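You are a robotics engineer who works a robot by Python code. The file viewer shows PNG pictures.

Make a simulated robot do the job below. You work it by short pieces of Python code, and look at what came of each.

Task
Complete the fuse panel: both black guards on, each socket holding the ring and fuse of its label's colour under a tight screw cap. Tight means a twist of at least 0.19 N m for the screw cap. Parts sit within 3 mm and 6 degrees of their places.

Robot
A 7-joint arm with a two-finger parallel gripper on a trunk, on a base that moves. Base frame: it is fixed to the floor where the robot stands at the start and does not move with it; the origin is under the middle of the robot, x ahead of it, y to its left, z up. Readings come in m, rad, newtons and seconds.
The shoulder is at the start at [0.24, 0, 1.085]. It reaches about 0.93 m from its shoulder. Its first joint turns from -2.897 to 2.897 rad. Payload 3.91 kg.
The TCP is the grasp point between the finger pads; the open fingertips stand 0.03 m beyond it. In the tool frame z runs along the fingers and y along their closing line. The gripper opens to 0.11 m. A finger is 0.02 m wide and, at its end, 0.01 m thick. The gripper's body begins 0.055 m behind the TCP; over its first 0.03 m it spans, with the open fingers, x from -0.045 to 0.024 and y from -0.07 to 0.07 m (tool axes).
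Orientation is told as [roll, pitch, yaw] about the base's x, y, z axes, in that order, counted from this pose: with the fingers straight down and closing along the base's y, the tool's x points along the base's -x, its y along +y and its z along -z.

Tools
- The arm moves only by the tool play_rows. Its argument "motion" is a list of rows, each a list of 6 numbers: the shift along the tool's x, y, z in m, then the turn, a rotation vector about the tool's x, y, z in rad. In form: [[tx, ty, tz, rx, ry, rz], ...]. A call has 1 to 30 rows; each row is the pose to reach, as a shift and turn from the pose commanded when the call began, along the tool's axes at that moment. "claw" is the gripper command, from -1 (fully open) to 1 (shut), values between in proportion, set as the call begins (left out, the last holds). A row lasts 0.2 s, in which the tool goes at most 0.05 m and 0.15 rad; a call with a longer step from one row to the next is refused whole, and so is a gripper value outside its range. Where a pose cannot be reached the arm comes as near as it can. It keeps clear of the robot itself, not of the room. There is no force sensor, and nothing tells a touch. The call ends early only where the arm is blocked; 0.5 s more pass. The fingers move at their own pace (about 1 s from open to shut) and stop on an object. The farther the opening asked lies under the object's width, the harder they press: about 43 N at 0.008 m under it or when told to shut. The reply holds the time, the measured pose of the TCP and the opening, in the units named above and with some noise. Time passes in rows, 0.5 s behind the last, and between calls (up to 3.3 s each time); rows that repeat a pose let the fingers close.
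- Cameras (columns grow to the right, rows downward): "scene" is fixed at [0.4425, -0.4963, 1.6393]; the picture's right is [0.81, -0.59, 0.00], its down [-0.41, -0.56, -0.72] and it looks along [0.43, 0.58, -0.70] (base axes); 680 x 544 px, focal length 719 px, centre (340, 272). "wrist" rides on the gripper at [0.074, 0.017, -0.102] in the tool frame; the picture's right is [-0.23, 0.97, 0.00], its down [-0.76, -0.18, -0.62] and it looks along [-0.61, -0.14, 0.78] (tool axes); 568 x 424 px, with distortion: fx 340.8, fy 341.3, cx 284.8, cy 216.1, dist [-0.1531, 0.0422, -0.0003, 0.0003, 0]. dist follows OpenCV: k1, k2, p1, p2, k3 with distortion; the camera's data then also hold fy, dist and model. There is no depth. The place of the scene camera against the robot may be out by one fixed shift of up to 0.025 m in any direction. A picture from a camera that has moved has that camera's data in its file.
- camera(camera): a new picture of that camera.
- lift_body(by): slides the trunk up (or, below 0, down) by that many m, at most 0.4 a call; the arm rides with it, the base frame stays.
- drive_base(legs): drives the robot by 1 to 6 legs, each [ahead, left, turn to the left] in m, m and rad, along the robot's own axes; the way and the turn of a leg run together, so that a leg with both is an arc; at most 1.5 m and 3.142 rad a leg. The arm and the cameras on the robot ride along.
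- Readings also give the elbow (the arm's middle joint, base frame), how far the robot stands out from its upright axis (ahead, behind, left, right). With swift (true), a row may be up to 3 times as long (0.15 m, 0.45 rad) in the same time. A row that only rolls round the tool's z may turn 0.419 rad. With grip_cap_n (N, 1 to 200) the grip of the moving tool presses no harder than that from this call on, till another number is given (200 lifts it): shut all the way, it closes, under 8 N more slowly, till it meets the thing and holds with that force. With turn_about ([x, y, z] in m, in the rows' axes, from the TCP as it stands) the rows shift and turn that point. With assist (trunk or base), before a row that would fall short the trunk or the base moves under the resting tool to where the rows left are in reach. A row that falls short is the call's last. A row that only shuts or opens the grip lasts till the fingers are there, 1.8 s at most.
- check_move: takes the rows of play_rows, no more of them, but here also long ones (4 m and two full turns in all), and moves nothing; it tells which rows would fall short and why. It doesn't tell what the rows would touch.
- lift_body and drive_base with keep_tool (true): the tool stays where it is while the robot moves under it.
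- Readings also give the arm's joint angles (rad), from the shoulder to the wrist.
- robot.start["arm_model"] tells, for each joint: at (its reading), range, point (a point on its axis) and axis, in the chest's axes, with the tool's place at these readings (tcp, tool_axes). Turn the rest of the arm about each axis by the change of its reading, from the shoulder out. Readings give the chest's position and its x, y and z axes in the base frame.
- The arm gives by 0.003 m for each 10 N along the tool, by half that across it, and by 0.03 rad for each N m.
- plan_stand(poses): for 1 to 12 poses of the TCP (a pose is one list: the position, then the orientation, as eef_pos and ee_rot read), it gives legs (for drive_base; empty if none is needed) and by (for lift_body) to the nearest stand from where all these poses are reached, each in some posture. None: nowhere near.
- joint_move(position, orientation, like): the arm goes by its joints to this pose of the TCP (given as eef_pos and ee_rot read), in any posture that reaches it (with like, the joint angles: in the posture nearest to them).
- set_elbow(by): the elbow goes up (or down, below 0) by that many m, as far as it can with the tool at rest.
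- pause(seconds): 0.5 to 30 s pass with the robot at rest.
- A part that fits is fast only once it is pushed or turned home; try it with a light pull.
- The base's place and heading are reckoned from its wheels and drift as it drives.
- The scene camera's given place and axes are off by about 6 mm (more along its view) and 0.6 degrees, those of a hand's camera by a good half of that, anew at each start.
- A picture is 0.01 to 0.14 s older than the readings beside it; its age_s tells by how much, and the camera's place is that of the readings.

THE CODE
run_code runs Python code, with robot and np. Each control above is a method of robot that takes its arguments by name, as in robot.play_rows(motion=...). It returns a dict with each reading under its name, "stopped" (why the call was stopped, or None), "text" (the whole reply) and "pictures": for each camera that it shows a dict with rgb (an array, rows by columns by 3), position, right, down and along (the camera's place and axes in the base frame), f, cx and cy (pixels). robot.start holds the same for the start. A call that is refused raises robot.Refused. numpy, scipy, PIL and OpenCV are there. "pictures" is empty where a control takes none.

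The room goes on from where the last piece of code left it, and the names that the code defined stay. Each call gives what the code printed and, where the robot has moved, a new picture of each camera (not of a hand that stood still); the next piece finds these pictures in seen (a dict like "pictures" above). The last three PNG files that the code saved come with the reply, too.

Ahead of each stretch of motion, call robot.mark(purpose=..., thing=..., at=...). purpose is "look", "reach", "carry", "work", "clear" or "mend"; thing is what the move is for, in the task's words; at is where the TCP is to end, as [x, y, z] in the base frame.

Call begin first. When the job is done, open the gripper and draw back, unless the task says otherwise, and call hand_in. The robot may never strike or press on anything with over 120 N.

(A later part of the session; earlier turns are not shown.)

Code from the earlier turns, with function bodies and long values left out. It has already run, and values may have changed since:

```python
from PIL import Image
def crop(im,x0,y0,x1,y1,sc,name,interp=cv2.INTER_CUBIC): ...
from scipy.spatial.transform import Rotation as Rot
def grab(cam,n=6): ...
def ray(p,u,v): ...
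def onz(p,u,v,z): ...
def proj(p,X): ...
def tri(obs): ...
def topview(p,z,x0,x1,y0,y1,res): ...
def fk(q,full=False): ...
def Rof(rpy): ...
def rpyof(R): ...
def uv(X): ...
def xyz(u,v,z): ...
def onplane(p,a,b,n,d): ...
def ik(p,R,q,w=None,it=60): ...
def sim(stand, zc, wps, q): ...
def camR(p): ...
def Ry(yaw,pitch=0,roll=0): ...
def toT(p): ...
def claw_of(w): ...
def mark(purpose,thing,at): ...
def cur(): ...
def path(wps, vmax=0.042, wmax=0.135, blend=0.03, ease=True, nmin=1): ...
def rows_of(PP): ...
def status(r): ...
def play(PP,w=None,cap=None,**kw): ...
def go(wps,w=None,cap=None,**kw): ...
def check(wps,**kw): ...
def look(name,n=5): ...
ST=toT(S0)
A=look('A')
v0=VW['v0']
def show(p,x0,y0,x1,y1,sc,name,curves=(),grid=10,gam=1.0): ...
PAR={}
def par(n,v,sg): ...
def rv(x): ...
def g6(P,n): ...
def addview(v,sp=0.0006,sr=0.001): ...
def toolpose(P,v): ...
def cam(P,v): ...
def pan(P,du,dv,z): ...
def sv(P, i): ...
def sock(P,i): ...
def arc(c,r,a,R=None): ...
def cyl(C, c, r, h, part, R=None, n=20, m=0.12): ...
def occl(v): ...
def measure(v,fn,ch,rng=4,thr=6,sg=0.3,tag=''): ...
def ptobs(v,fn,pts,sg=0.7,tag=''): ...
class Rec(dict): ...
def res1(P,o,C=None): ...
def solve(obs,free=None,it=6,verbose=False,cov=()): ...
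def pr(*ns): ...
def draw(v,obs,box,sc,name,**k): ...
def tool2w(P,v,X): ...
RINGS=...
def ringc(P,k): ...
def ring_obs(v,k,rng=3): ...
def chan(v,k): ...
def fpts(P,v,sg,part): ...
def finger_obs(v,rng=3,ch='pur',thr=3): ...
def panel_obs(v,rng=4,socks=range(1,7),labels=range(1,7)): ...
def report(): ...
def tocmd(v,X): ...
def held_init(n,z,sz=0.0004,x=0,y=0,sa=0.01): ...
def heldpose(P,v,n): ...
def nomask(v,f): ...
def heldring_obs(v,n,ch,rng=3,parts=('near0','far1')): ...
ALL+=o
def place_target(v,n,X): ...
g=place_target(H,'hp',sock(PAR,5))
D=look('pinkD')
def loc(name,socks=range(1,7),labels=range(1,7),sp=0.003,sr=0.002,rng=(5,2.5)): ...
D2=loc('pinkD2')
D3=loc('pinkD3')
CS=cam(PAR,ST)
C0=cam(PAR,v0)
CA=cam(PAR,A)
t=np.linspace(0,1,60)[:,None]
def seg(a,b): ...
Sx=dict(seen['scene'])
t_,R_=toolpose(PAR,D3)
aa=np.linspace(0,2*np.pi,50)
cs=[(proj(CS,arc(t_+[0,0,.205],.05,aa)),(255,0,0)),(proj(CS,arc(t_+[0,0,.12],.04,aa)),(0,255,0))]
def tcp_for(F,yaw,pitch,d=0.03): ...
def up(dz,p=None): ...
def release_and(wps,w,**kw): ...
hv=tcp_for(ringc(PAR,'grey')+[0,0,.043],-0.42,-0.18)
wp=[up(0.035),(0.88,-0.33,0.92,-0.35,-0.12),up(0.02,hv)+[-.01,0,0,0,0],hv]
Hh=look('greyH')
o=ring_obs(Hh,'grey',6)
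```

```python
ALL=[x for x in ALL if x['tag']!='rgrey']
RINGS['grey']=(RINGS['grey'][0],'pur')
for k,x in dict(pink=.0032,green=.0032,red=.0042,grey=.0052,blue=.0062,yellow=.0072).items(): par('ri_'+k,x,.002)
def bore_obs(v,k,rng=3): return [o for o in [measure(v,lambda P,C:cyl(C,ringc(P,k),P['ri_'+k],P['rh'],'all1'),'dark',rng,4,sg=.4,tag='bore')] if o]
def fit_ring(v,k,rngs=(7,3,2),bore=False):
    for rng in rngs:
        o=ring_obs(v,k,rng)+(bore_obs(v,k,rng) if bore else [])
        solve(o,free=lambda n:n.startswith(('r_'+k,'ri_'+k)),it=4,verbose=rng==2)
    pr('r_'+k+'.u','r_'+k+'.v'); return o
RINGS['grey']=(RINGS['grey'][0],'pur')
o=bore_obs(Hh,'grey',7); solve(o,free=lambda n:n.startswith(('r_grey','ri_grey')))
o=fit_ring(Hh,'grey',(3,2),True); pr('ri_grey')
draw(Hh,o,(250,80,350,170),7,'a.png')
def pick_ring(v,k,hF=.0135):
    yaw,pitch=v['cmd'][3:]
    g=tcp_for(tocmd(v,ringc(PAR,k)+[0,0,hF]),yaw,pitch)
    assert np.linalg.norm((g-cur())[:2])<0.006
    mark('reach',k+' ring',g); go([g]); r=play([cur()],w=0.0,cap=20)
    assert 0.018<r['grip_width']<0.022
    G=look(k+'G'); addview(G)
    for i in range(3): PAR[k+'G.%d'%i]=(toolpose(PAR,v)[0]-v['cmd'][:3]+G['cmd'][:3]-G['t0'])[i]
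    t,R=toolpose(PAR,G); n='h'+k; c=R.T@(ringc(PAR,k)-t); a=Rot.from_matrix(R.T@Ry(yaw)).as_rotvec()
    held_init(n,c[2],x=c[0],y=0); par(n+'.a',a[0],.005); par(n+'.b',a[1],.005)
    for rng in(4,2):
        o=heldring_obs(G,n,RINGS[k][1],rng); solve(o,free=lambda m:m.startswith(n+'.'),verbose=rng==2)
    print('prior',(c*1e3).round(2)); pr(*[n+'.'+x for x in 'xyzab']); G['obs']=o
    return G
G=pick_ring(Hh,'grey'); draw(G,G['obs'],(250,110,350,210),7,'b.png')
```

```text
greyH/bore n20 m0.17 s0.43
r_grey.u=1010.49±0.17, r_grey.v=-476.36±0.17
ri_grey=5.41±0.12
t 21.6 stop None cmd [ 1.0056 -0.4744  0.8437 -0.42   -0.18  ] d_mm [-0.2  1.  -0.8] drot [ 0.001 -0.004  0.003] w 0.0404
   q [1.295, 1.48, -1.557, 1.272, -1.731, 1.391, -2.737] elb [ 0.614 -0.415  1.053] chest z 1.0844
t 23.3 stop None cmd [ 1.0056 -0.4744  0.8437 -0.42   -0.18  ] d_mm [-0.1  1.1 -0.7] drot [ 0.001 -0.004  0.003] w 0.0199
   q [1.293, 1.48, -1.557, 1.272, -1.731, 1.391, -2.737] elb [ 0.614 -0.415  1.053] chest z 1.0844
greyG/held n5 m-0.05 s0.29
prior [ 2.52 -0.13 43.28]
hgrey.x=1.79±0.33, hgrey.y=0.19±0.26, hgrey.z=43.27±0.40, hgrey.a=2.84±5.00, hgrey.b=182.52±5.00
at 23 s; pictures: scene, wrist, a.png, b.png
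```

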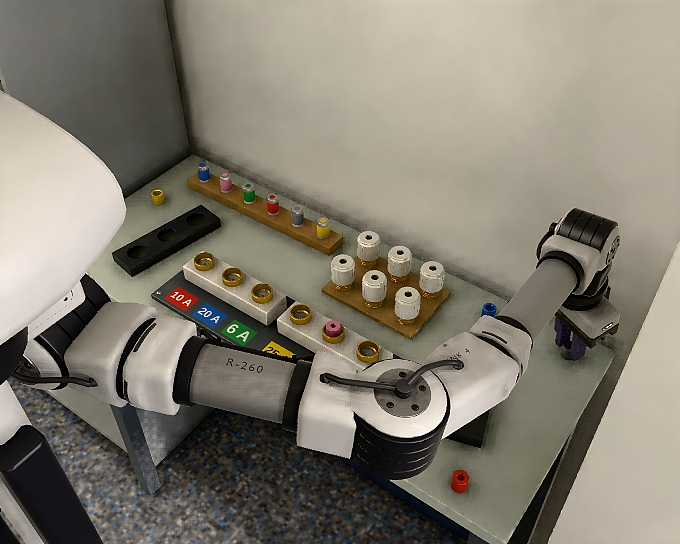

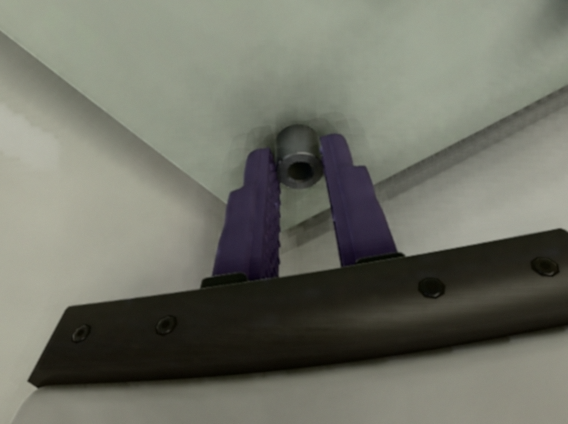

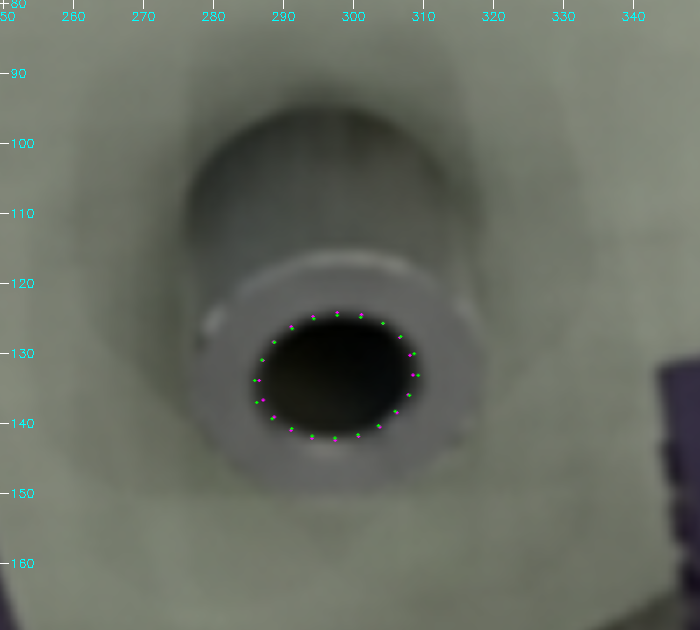

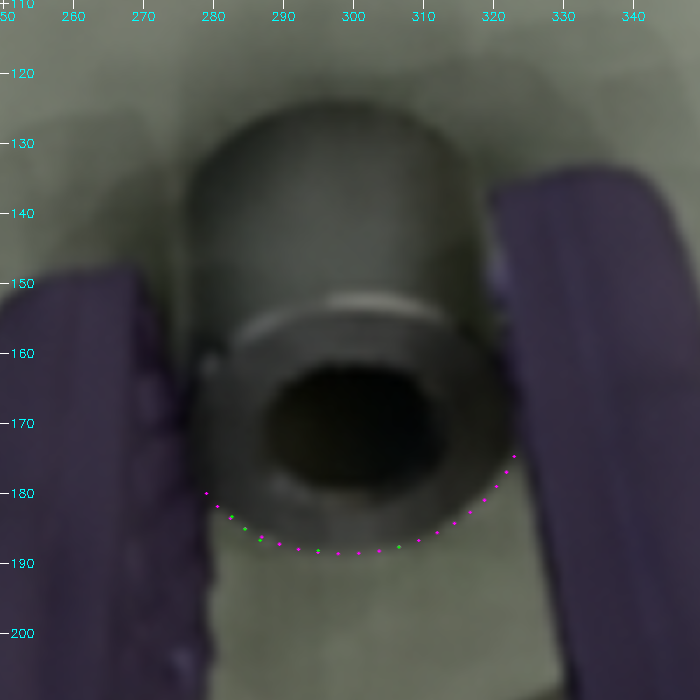

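```python
RINGS['grey']=(RINGS['grey'][0],'dark')
o=heldring_obs(G,'hgrey','dark',3); solve(o,free=lambda m:m.startswith('hgrey.'),verbose=True); pr(*['hgrey.'+x for x in 'xyzab'])
SOCK=dict(red=1,blue=2,green=3,yellow=4,pink=5,grey=6)
def hvec(n): return np.array([PAR[n+'.'+x] for x in 'xyz'])
def tcp_held(n,X,yaw,pitch): return np.r_[np.asarray(X)-Ry(yaw,pitch)@hvec(n),yaw,pitch]
def carry_ring(k,yaw,via=()):
    n='h'+k; p=cur(); hv=tcp_held(n,sock(PAR,SOCK[k])+[0,0,.019],yaw,p[4])
    wp=[up(0.04)]+list(via)+[up(0.014,hv),hv]
    mark('carry',k+' ring',up(-.018,hv)); go(wp,blend=0.03)
    H=loc(k+'P',sp=.001,sr=.001); h0=hvec(n)
    for rng in(3,2):
        oh=heldring_obs(H,n,RINGS[k][1],rng); solve(oh,free=lambda m:m.startswith(n+'.'),verbose=rng==2)
    print('shift in hand',((hvec(n)-h0)*1e3).round(2))
    H['g']=np.r_[place_target(H,n,sock(PAR,SOCK[k])+[0,0,.0008]),cur()[3:]]
    draw(H,H['obs']+oh,(150,40,450,240),4,'a.png',grid=50); return H
H=carry_ring('grey',-0.2,[(0.90,-0.38,0.915,-0.3)])
```

```text
greyG/held n40 m-0.27 s0.49
hgrey.x=2.55±0.20, hgrey.y=0.20±0.14, hgrey.z=42.87±0.35, hgrey.a=2.30±4.93, hgrey.b=183.38±4.96
t 25.7 stop None cmd [ 0.804  -0.2545  0.902  -0.2    -0.18  ] d_mm [-1.3  0.2 -0.4] drot [ 0.001  0.003 -0.   ] w 0.0199
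   q [1.709, 1.536, -1.477, 2.384, -1.663, 1.545, -2.271] elb [ 0.466 -0.444  1.068] chest z 1.0783
greyP tool-cmd mm [-1.    0.79 -0.79] tool [ 0.803  -0.2537  0.9012] rot [0.0007 0.0028 0.0009] nobs 7 rms 0.15
greyP/held n19 m-0.02 s0.12
shift in hand [-0.5  -0.16  0.41]
delta mm [  0.6   -0.55 -17.08]
at 26 s; pictures: scene, wrist, a.png
```

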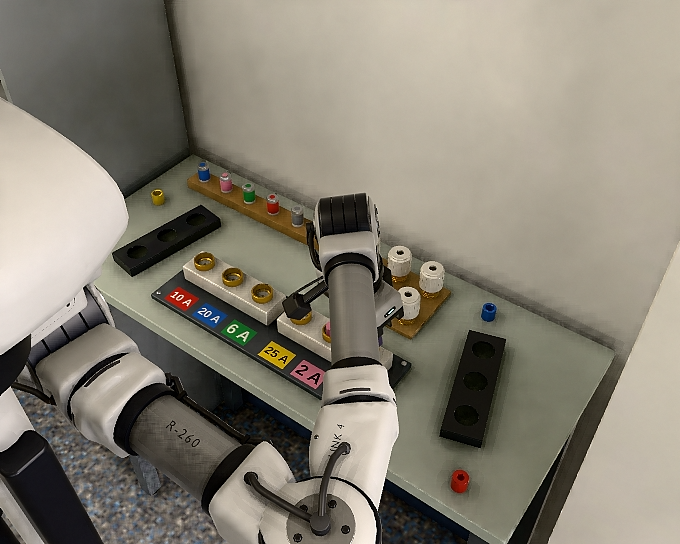

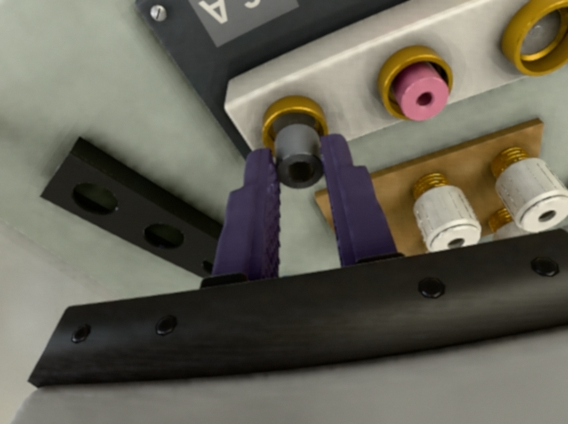

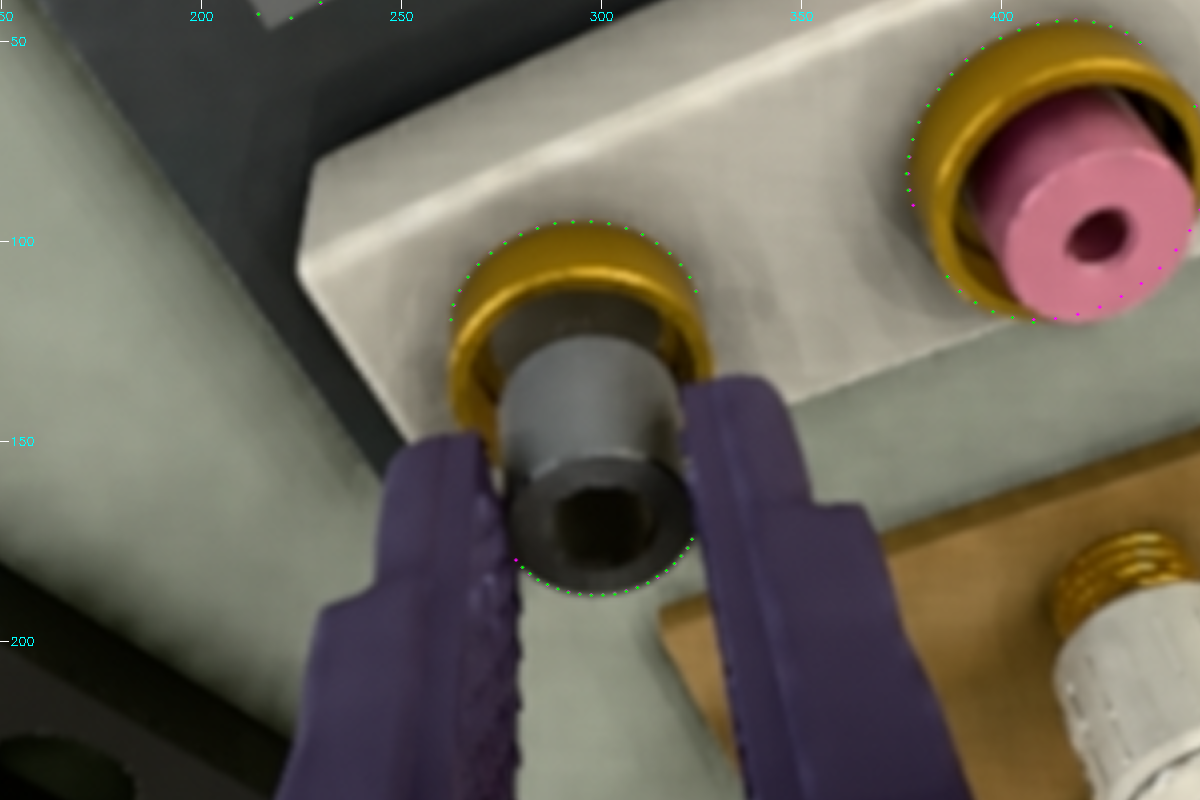

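```python
PAR['rr']=0.01005;PAR['rh']=0.0199
def seat_ring(k,H):
    g=H['g']; mark('carry',k+' ring',g)
    play([up(.009,g),up(.002,g),up(-.001,g)])
    D=loc(k+'D'); e=(heldpose(PAR,D,'h'+k)[0]-sock(PAR,SOCK[k]))*1e3; print('ring bottom - socket centre',e.round(2))
    assert abs(e[2]-0.8)<1.3 and np.hypot(e[0],e[1])<1.5
    mark('clear',k+' ring',up(.02)); play([cur()],w=0.04); return D
def reach_ring(k,yaw,pitch,via=(),**kw):
    hv=tcp_for(ringc(PAR,k)+[0,0,.043],yaw,pitch)
    wp=[up(0.035)]+list(via)+[up(0.02,hv),hv]; check(wp,**kw)
    mark('reach',k+' ring',up(-.03,hv)); go(wp,**kw)
    v=look(k+'H'); addview(v); u0=ringc(PAR,k); o=fit_ring(v,k); print('moved',((ringc(PAR,k)-u0)*1e3).round(1))
    draw(v,o,(200,60,400,210),5,'a.png'); return v
H['g'][0]+=0.0003
D=seat_ring('grey',H)
Hh=reach_ring('red',-0.7,0.0,[(0.765,-0.35,0.915,-0.45,-0.08)])
```

```text
t 26.5 stop None cmd [ 0.8049 -0.255   0.8839 -0.2    -0.18  ] d_mm [ 0.1  1.9 -1.2] drot [0.003 0.003 0.   ] w 0.0199
   q [1.709, 1.518, -1.525, 2.379, -1.709, 1.525, -2.272] elb [ 0.464 -0.442  1.06 ] chest z 1.0784
greyD tool-cmd mm [-0.48  0.56  0.8 ] tool [ 0.8044 -0.2545  0.8847] rot [0.0012 0.0021 0.001 ] nobs 7 rms 0.14
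ring bottom - socket centre [ 0.85 -0.21  1.39]
t 27.3 stop None cmd [ 0.8049 -0.255   0.8839 -0.2    -0.18  ] d_mm [ 0.6  0.1 -0.7] drot [0.003 0.003 0.   ] w 0.0402
   q [1.71, 1.517, -1.529, 2.377, -1.71, 1.522, -2.276] elb [ 0.467 -0.443  1.06 ] chest z 1.0783
8 rows: every row is in reach
t 29.4 stop None cmd [ 0.7286 -0.4518  0.874  -0.7     0.    ] d_mm [-0.2  0.1  0.4] drot [-0.001 -0.001  0.004] w 0.0402
   q [1.986, 1.531, -1.543, 2.009, -1.595, 1.611, -2.423] elb [ 0.366 -0.425  1.062] chest z 1.078
redH/rred n52 m-0.45 s0.24
r_red.u=729.20±0.10, r_red.v=-451.76±0.10
moved [0.6 0.1 0. ]
at 29 s; pictures: scene, wrist, a.png
```

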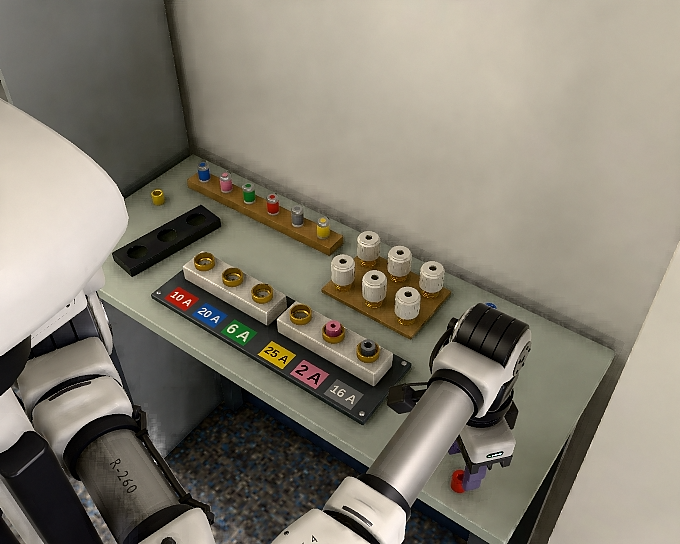

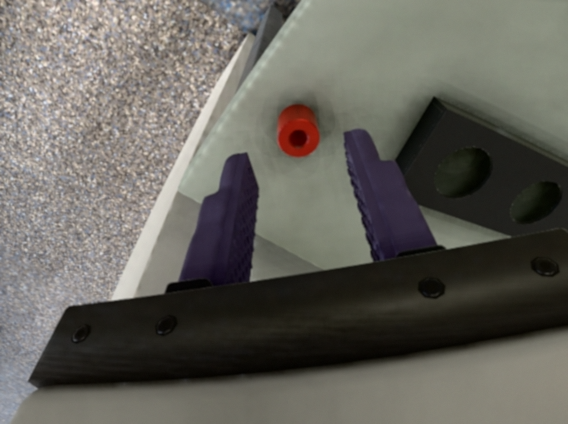

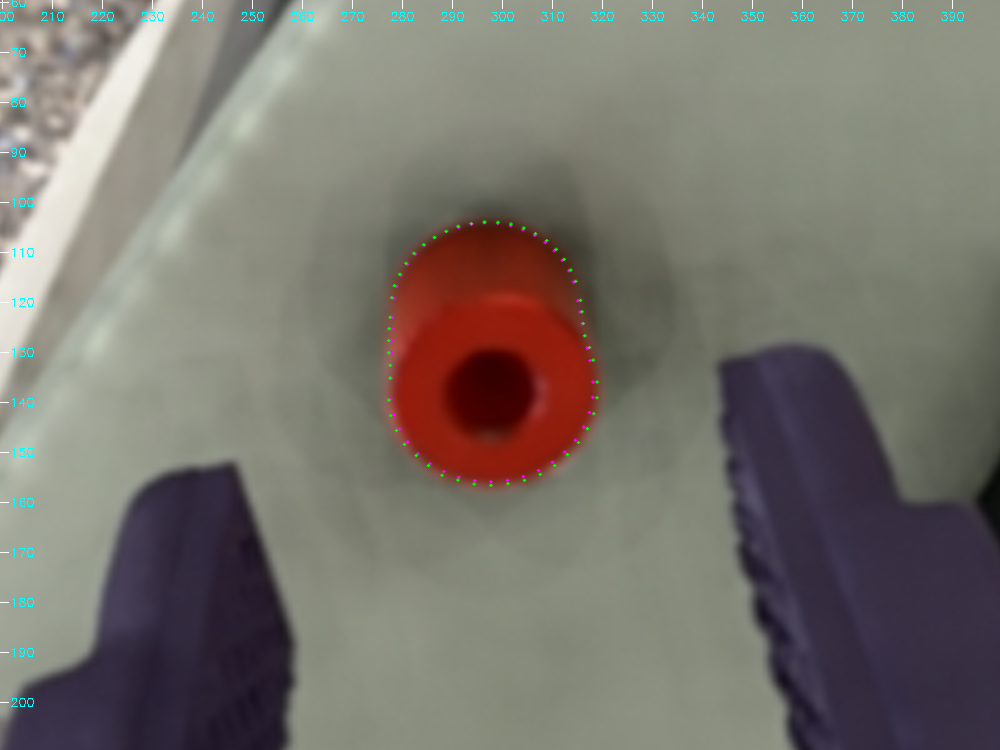

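```python
G=pick_ring(Hh,'red')
H=carry_ring('red',0.2,[(0.77,-0.34,0.928,-0.5),(0.805,-0.12,0.928,-0.1)])
```

```text
t 30.3 stop None cmd [ 0.7292 -0.4515  0.8442 -0.7     0.    ] d_mm [ 0.6 -0.1 -0.1] drot [-0.002 -0.002  0.004] w 0.0402
   q [1.986, 1.497, -1.602, 2.007, -1.651, 1.571, -2.423] elb [ 0.368 -0.423  1.05 ] chest z 1.078
t 32.1 stop None cmd [ 0.7292 -0.4515  0.8442 -0.7     0.    ] d_mm [ 0.6 -0.1  0. ] drot [-0.    -0.004  0.004] w 0.0196
   q [1.986, 1.497, -1.6, 2.007, -1.651, 1.571, -2.423] elb [ 0.368 -0.423  1.05 ] chest z 1.078
redG/held n40 m-0.45 s0.16
prior [ 0.12 -0.12 43.5 ]
hred.x=0.21±0.21, hred.y=0.11±0.14, hred.z=42.93±0.35, hred.a=2.35±4.88, hred.b=6.23±4.88
t 35.5 stop None cmd [0.8074 0.0583 0.9023 0.2    0.    ] d_mm [ 0.2 -0.8 -0.5] drot [-0.001 -0.003  0.001] w 0.0196
   q [0.752, 1.644, -1.531, 2.306, -1.492, 1.553, -1.785] elb [ 0.766 -0.3    1.113] chest z 1.0836
redP tool-cmd mm [ 0.9  -0.85  0.21] tool [0.8083 0.0574 0.9025] rot [-0.0016 -0.0028 -0.0005] nobs 14 rms 0.08
redP/held n40 m-0.49 s0.21
shift in hand [ 0.16 -0.09  0.03]
delta mm [ -0.88   1.03 -18.38]
at 36 s; pictures: scene, wrist, a.png
```

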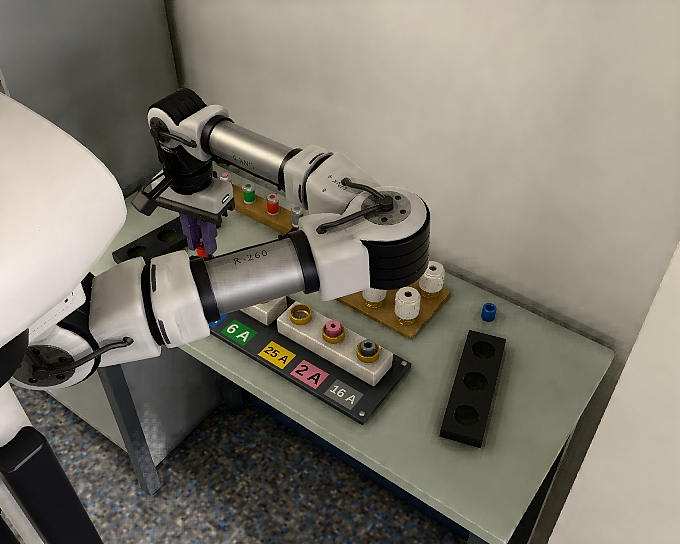

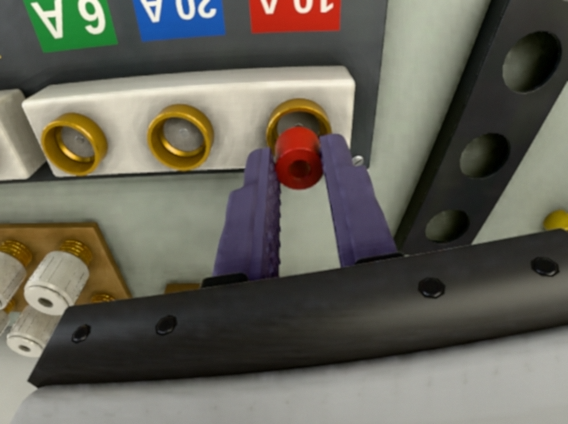

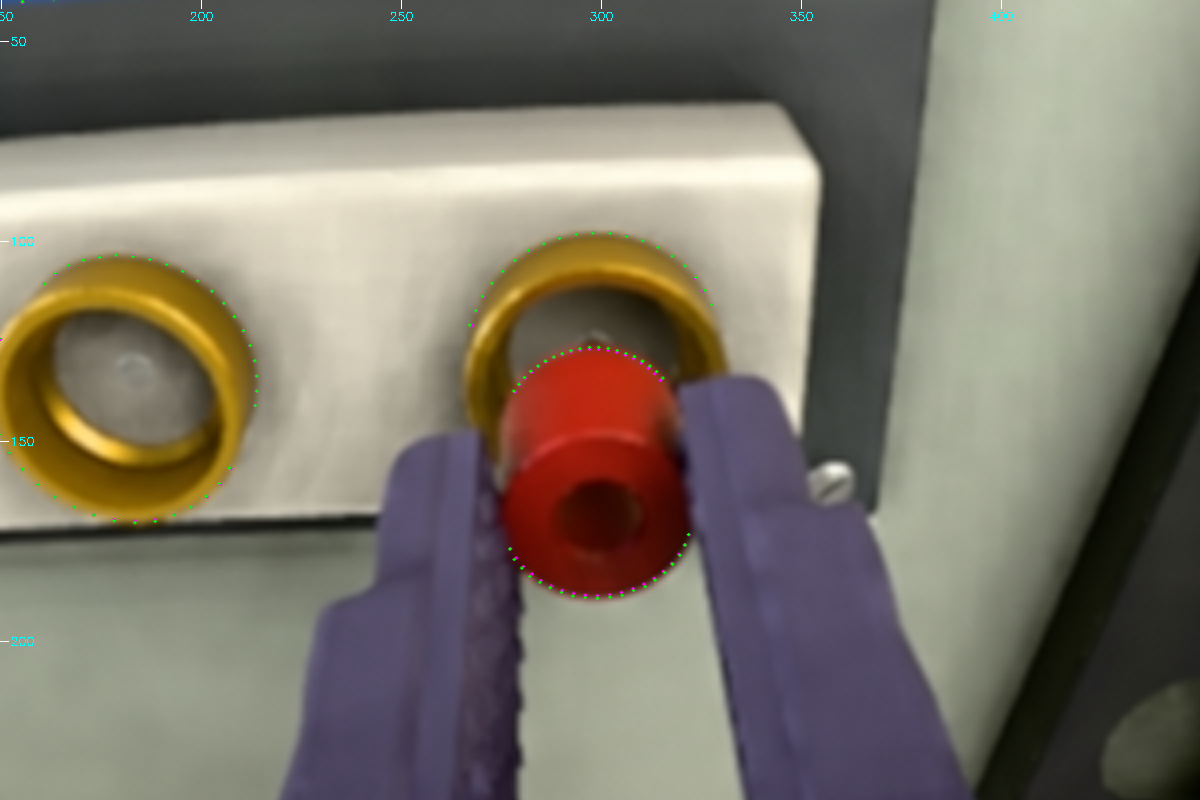

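```python
CS=cam(PAR,ST); C0=cam(PAR,v0)
cs0=[];cs1=[]
for (uu,vv,col) in((.74,.335,(255,0,0)),(.74,.35,(0,255,0))):
    cs0.append((proj(C0,seg((uu,vv,0),(uu,vv,1.05))),col)); cs1.append((proj(CS,seg((uu,vv,0.6),(uu,vv,1.3))),col))
    cs1.append((proj(CS,seg((1.06,vv,0.8),(1.06,vv,1.3))),col))
a=show(v0,260,40,340,280,4,None,cs0,gam=.7,grid=20); b=show(ST,0,0,220,280,3.43,None,cs1,gam=.7,grid=20)
Image.fromarray(np.hstack([a[:960],b[:960]])).save('a.png')
```

```text
at 36 s; pictures: a.png
```

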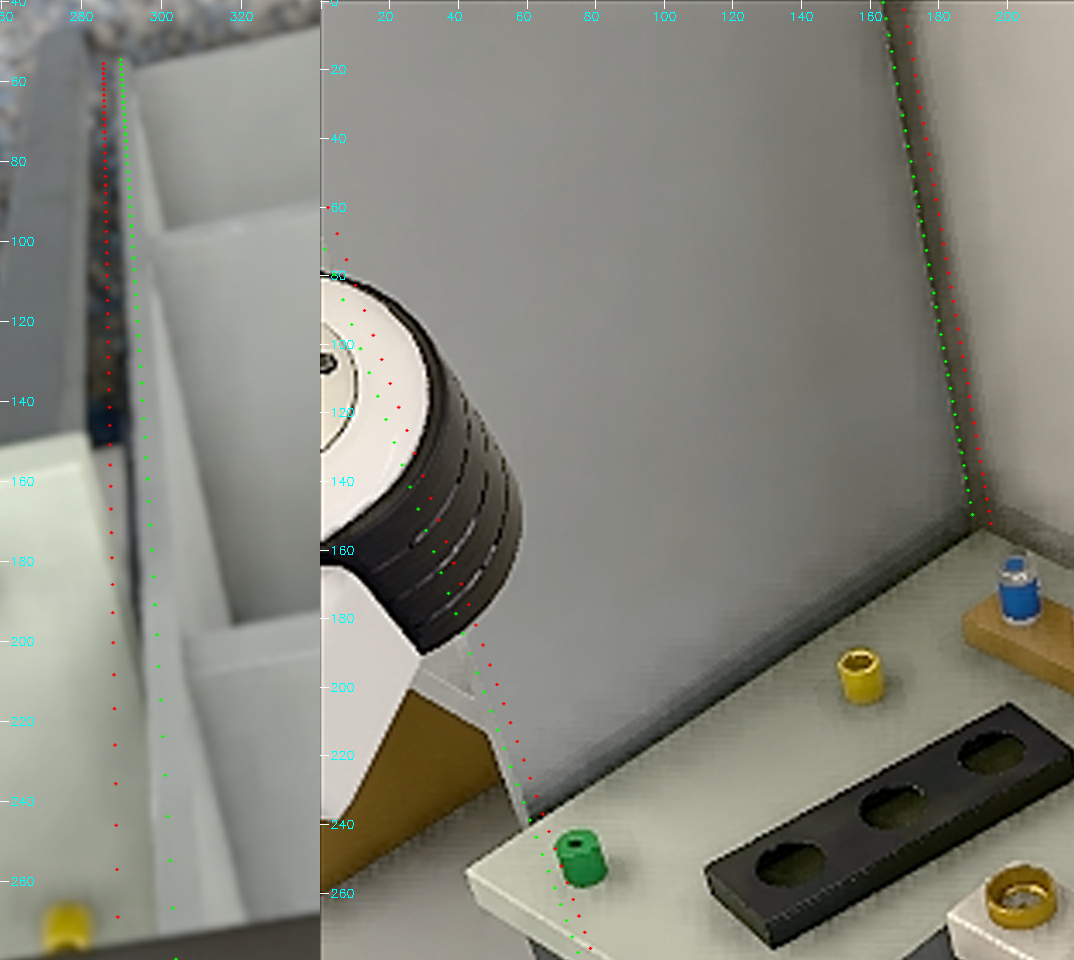

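```python
D=seat_ring('red',H)
Hh=reach_ring('yellow',1.05,-0.15,[(0.87,0.20,0.915,0.85,-0.12)])
```

```text
t 36.4 stop None cmd [0.8065 0.0593 0.8829 0.2    0.    ] d_mm [ 0.6  1.  -0.1] drot [-0.001 -0.005  0.001] w 0.0196
   q [0.747, 1.625, -1.58, 2.311, -1.541, 1.529, -1.777] elb [ 0.767 -0.3    1.103] chest z 1.0836
redD tool-cmd mm [ 0.45 -0.47  0.75] tool [0.807  0.0588 0.8837] rot [-0.002  -0.0052 -0.0001] nobs 15 rms 0.09
ring bottom - socket centre [-0.35  0.36  0.34]
t 37.2 stop None cmd [0.8065 0.0593 0.8829 0.2    0.    ] d_mm [ 1.4  1.9 -0.5] drot [-0.001 -0.005  0.001] w 0.0398
   q [0.747, 1.623, -1.581, 2.311, -1.543, 1.527, -1.777] elb [ 0.768 -0.3    1.103] chest z 1.0836
10 rows: every row is in reach
t 39.8 stop None cmd [ 0.9047  0.2744  0.8736  1.05   -0.15  ] d_mm [ 1.1  0.8 -0.6] drot [0.    0.    0.001] w 0.0398
   q [0.178, 1.581, -1.599, 1.712, -1.635, 1.408, -2.651] elb [ 0.838 -0.111  1.085] chest z 1.0836
yellowH/ryellow n52 m-0.26 s0.28
r_yellow.u=906.56±0.09, r_yellow.v=278.17±0.10
moved [-0.4 -0.2  0. ]
at 40 s; pictures: scene, wrist, a.png
```

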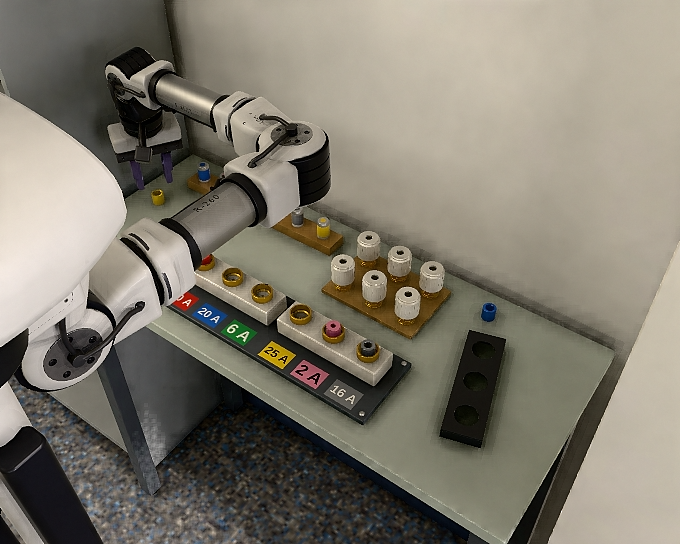

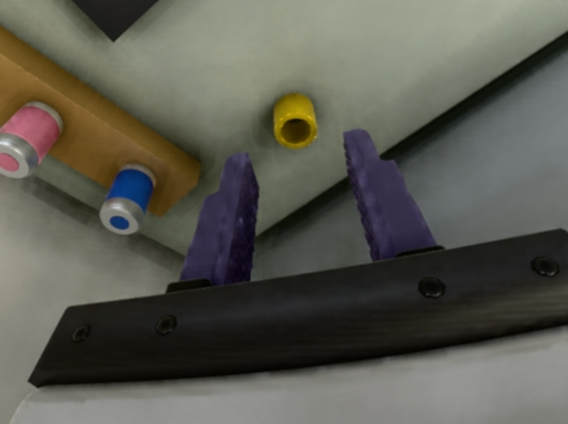

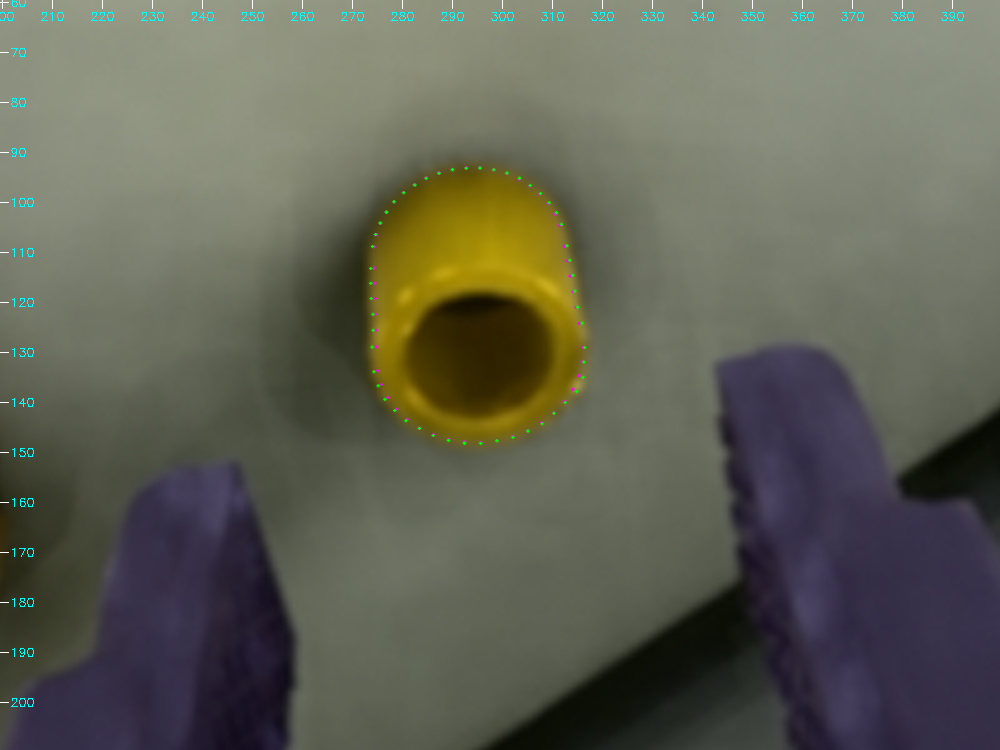

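```python
def carry_ring(k,yaw,via=()):
    n='h'+k; p=cur(); hv=tcp_held(n,sock(PAR,SOCK[k])+[0,0,.019],yaw,p[4])
    wp=[up(0.04)]+list(via)+[up(0.014,hv),hv]
    mark('carry',k+' ring',up(-.018,hv)); go(wp,blend=0.03)
    H=loc(k+'P',sp=.001,sr=.001)
    oh=heldring_obs(H,n,RINGS[k][1],3); print('held residuals px',[(len(x['ok']),np.median(res1(PAR,x)).round(2)) for x in oh])
    H['g']=np.r_[place_target(H,n,sock(PAR,SOCK[k])+[0,0,.0008]),cur()[3:]]
    draw(H,H['obs']+oh,(150,40,450,240),4,'a.png',grid=50); return H
G=pick_ring(Hh,'yellow')
H=carry_ring('yellow',0.0,[(0.865,0.15,0.927,0.7),(0.82,-0.04,0.928,0.15)])
```

```text
t 40.5 stop None cmd [ 0.9043  0.2741  0.8443  1.05   -0.15  ] d_mm [-1.6  0.4 -0.8] drot [0.    0.    0.001] w 0.0398
   q [0.178, 1.51, -1.628, 1.705, -1.709, 1.389, -2.651] elb [ 0.837 -0.11   1.068] chest z 1.0903
t 42.2 stop None cmd [ 0.9043  0.2741  0.8443  1.05   -0.15  ] d_mm [-1.6  0.3 -0.6] drot [0.    0.    0.001] w 0.0199
   q [0.178, 1.511, -1.628, 1.707, -1.709, 1.389, -2.651] elb [ 0.837 -0.11   1.068] chest z 1.0901
yellowG/held n40 m-0.06 s0.41
prior [ 2.02  0.02 43.35]
hyellow.x=2.42±0.20, hyellow.y=0.23±0.14, hyellow.z=43.20±0.34, hyellow.a=-0.60±4.93, hyellow.b=150.70±4.95
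t 45.2 stop None cmd [ 0.8043 -0.1356  0.9024  0.     -0.15  ] d_mm [ 0.2 -0.1 -0.2] drot [-0.002  0.001  0.006] w 0.0199
   q [1.426, 1.567, -1.527, 2.485, -1.672, 1.529, -2.082] elb [ 0.568 -0.433  1.09 ] chest z 1.0938
yellowP tool-cmd mm [-0.19 -0.75 -0.46] tool [ 0.8041 -0.1364  0.902 ] rot [-0.0029  0.0007  0.0037] nobs 19 rms 0.14
held residuals px [(20, np.float64(-0.68)), (20, np.float64(-0.27))]
delta mm [  0.22   0.86 -17.74]
at 45 s; pictures: scene, wrist, a.png
```

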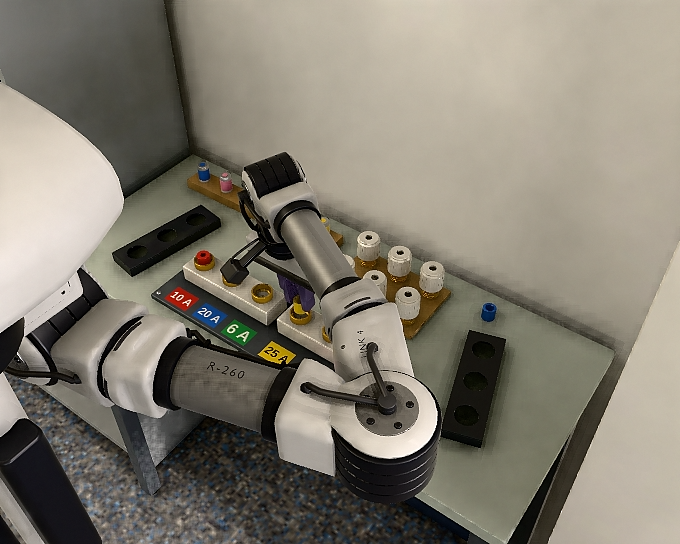

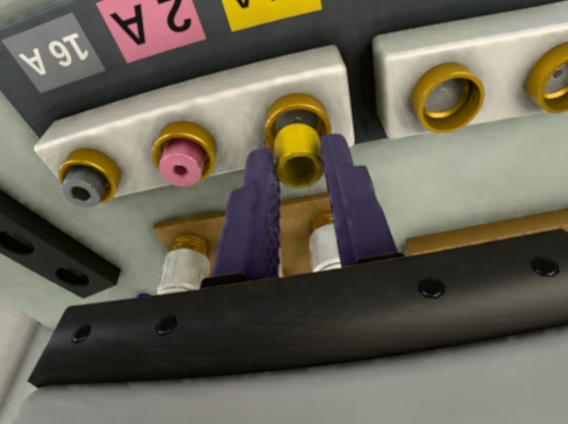

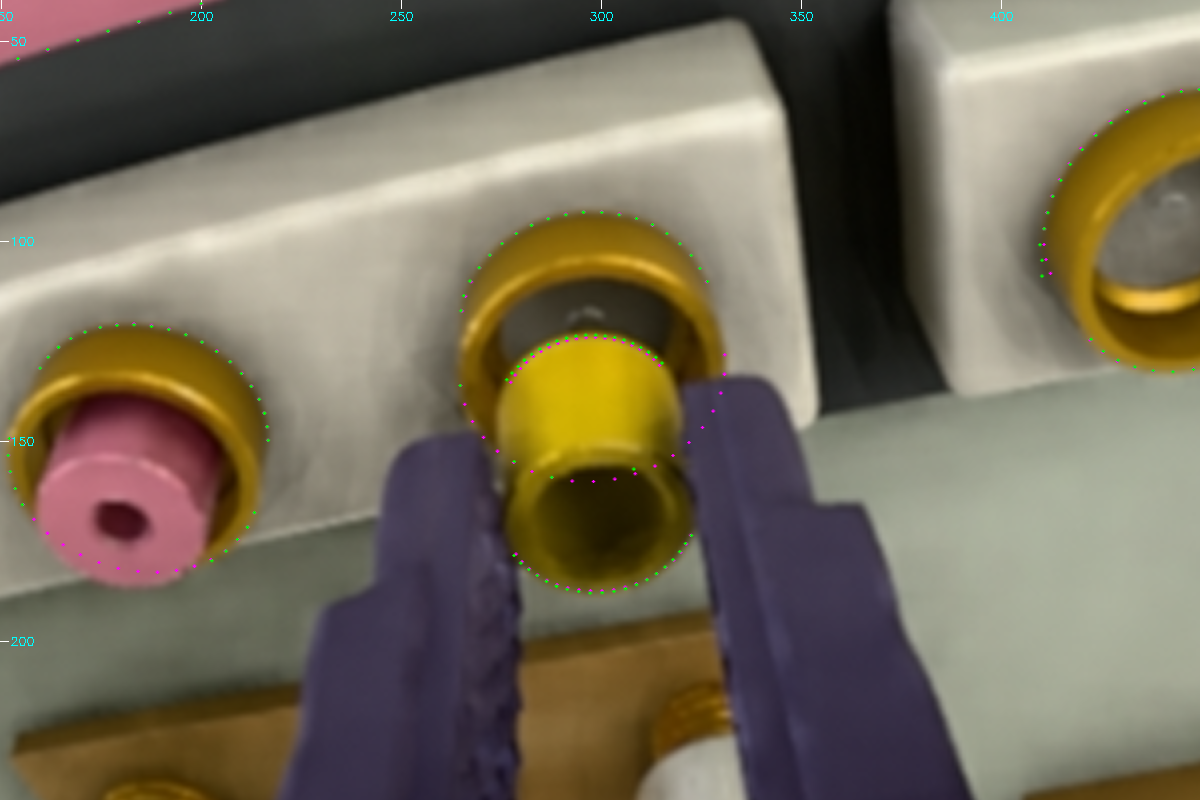

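```python
D=seat_ring('yellow',H)
Hh=reach_ring('blue',-0.15,-0.15,[(0.87,-0.24,0.927,-0.08,-0.15),(0.96,-0.335,0.92,-0.13,-0.15)])
```

```text
t 46.1 stop None cmd [ 0.8045 -0.1348  0.8837  0.     -0.15  ] d_mm [-0.3  0.4  1.3] drot [-0.002  0.001  0.006] w 0.0199
   q [1.421, 1.55, -1.583, 2.485, -1.726, 1.51, -2.075] elb [ 0.572 -0.431  1.083] chest z 1.0939
yellowD tool-cmd mm [-0.13 -0.24  1.46] tool [ 0.8044 -0.135   0.8852] rot [-0.0047 -0.0005  0.0028] nobs 19 rms 0.12
ring bottom - socket centre [0.11 0.43 1.72]
t 46.9 stop None cmd [ 0.8045 -0.1348  0.8837  0.     -0.15  ] d_mm [1.4 0.5 0.1] drot [-0.002  0.001  0.006] w 0.0401
   q [1.419, 1.55, -1.588, 2.485, -1.731, 1.508, -2.073] elb [ 0.569 -0.431  1.081] chest z 1.0937
10 rows: every row is in reach
t 49.5 stop None cmd [ 1.0037 -0.3443  0.8736 -0.15   -0.15  ] d_mm [ 0.6  1.8 -1. ] drot [-0.002  0.002  0.003] w 0.0401
   q [1.272, 1.515, -1.559, 1.58, -1.695, 1.45, -2.681] elb [ 0.62  -0.418  1.074] chest z 1.0924
blueH/rblue n52 m-0.21 s0.18
r_blue.u=1008.70±0.11, r_blue.v=-344.98±0.07
moved [0.6 0.  0. ]
at 49 s; pictures: scene, wrist, a.png
```

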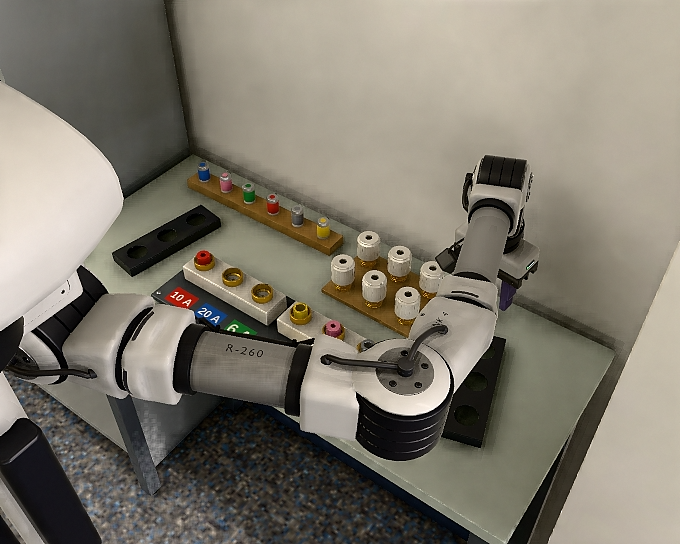

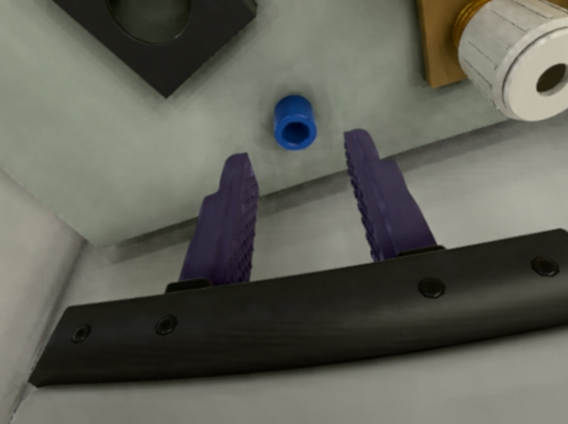

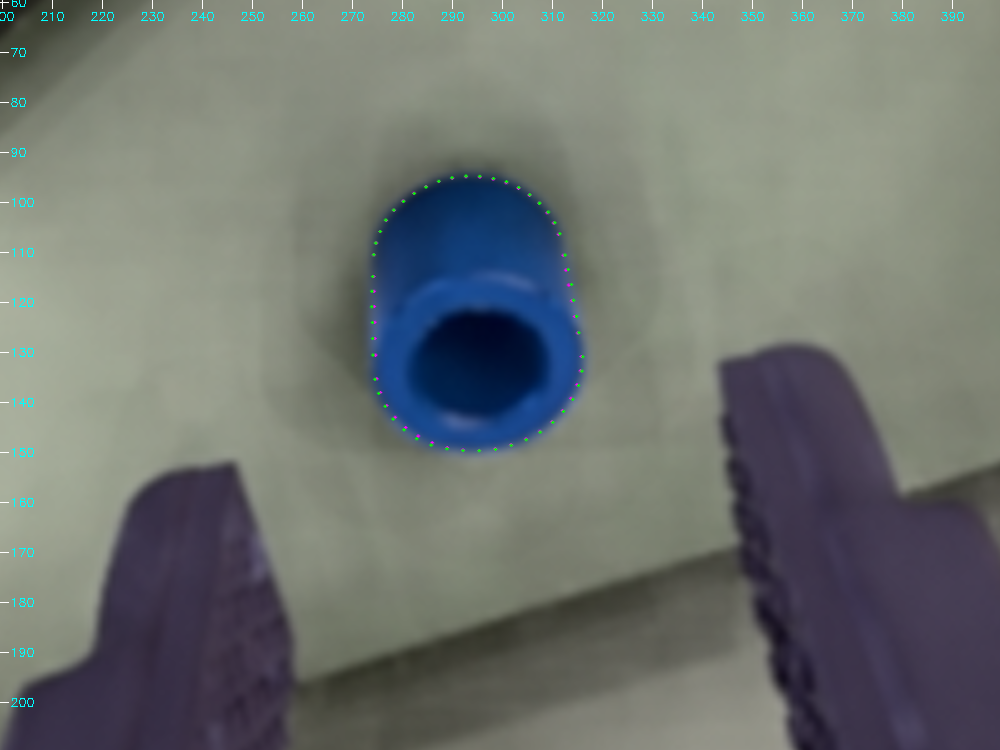

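```python
G=pick_ring(Hh,'blue')
H=carry_ring('blue',0.15,[(0.985,-0.325,0.936,-0.13),(0.85,-0.08,0.936,0.1)])
```

```text
t 50.5 stop None cmd [ 1.0041 -0.3446  0.8442 -0.15   -0.15  ] d_mm [ 0.4  0.6 -0.1] drot [-0.002  0.     0.003] w 0.0401
   q [1.269, 1.48, -1.597, 1.569, -1.728, 1.41, -2.684] elb [ 0.622 -0.411  1.061] chest z 1.0924
t 52.3 stop None cmd [ 1.0041 -0.3446  0.8442 -0.15   -0.15  ] d_mm [ 0.5  0.6 -0.3] drot [-0.002  0.     0.003] w 0.0199
   q [1.269, 1.48, -1.597, 1.569, -1.73, 1.41, -2.684] elb [ 0.622 -0.411  1.061] chest z 1.0924
blueG/held n40 m-0.13 s0.15
prior [ 2.03  0.07 43.35]
hblue.x=2.86±0.20, hblue.y=0.24±0.13, hblue.z=43.20±0.34, hblue.a=-2.58±4.90, hblue.b=150.70±4.94
t 55.3 stop None cmd [ 0.804  -0.0024  0.9025  0.15   -0.15  ] d_mm [0.4 0.8 0.5] drot [ 0.003  0.    -0.005] w 0.0199
   q [0.988, 1.593, -1.555, 2.473, -1.689, 1.525, -1.799] elb [ 0.708 -0.361  1.107] chest z 1.0982
blueP tool-cmd mm [-0.38  0.24  0.07] tool [ 0.8036 -0.0021  0.9026] rot [ 0.0028  0.0011 -0.0019] nobs 16 rms 0.09
held residuals px [(20, np.float64(-0.65)), (20, np.float64(0.42))]
delta mm [  0.42  -0.35 -18.26]
at 55 s; pictures: scene, wrist, a.png
```

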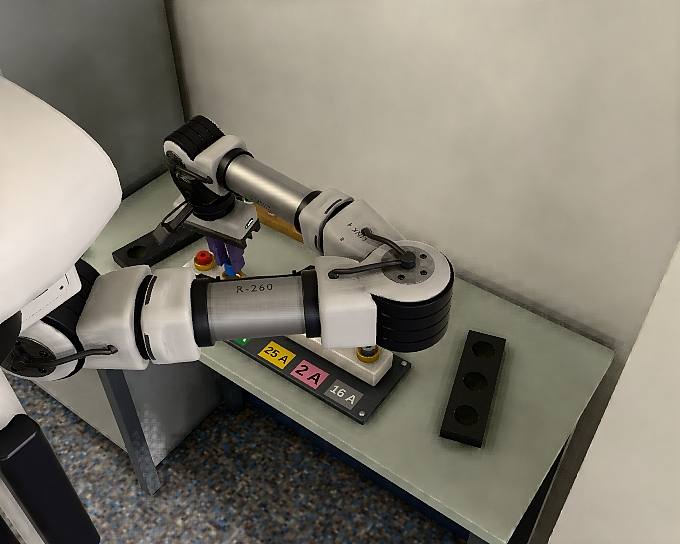

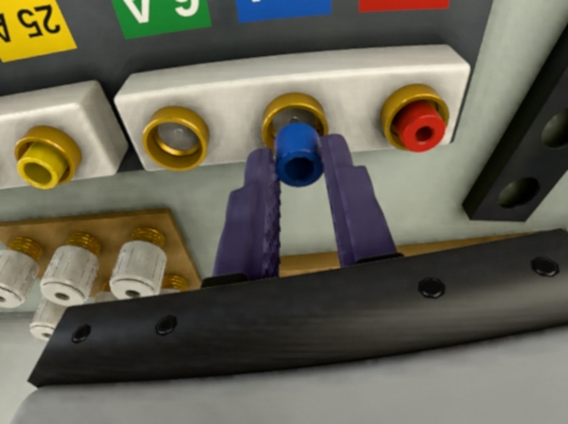

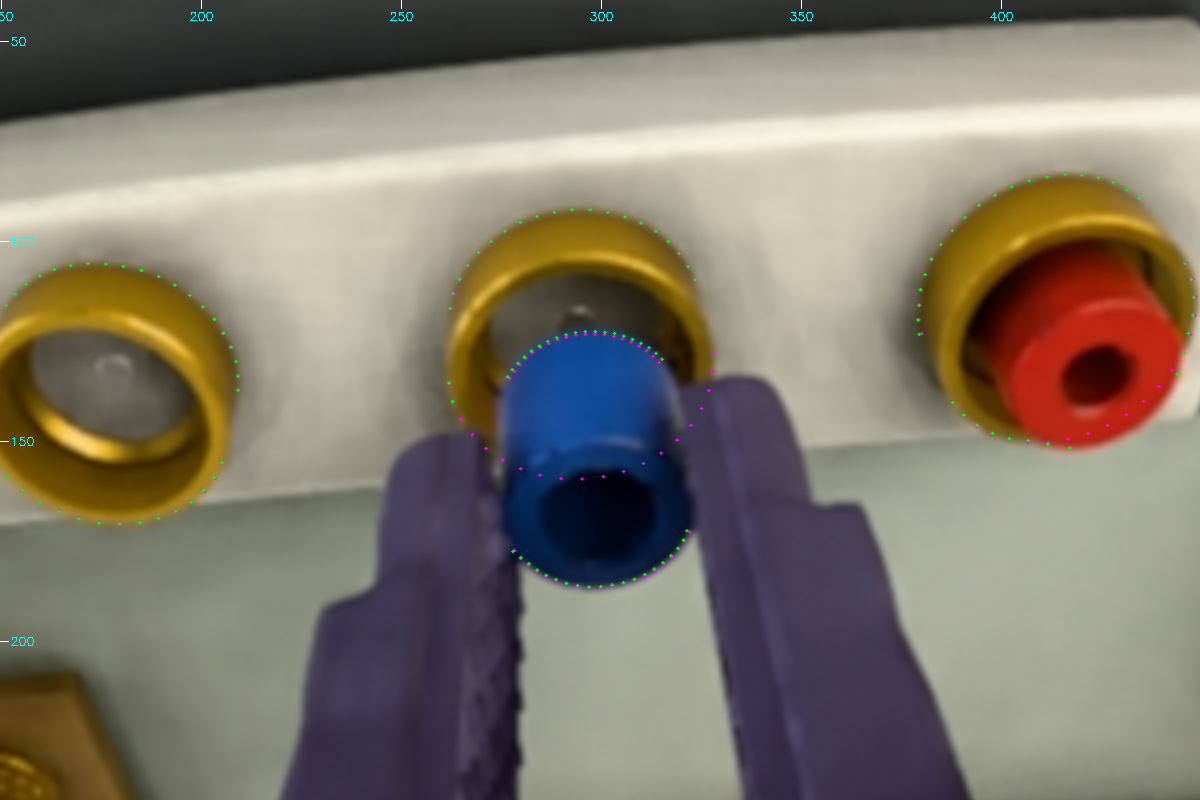

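```python
D=seat_ring('blue',H)
Hh=reach_ring('green',0.8,-0.1,[(0.775,0.11,0.925,0.45,-0.13)])
```

```text
t 56.1 stop None cmd [ 0.8044 -0.0027  0.8832  0.15   -0.15  ] d_mm [-0.5  0.9 -0. ] drot [ 0.003  0.    -0.005] w 0.0199
   q [0.99, 1.574, -1.614, 2.471, -1.745, 1.503, -1.799] elb [ 0.706 -0.365  1.096] chest z 1.0984
blueD tool-cmd mm [-0.81 -0.09  1.27] tool [ 0.8036 -0.0028  0.8845] rot [ 0.0037  0.0006 -0.0014] nobs 18 rms 0.09
ring bottom - socket centre [-0.41 -0.29  1.01]
t 56.8 stop None cmd [ 0.8044 -0.0027  0.8832  0.15   -0.15  ] d_mm [-0.4  0.3 -0.5] drot [ 0.005  0.001 -0.004] w 0.0397
   q [0.99, 1.574, -1.616, 2.468, -1.747, 1.501, -1.803] elb [ 0.706 -0.365  1.096] chest z 1.0982
10 rows: every row is in reach
t 59.2 stop None cmd [ 0.7228  0.2809  0.8738  0.8    -0.1   ] d_mm [ 0.6 -0.5 -0.9] drot [-0.001 -0.001  0.003] w 0.0397
   q [0.063, 1.569, -1.639, 2.107, -1.702, 1.484, -1.89] elb [ 0.842 -0.071  1.101] chest z 1.1021
greenH/rgreen n52 m0.02 s0.26
r_green.u=723.83±0.09, r_green.v=283.09±0.09
moved [-1.  0.  0.]
at 59 s; pictures: scene, wrist, a.png
```

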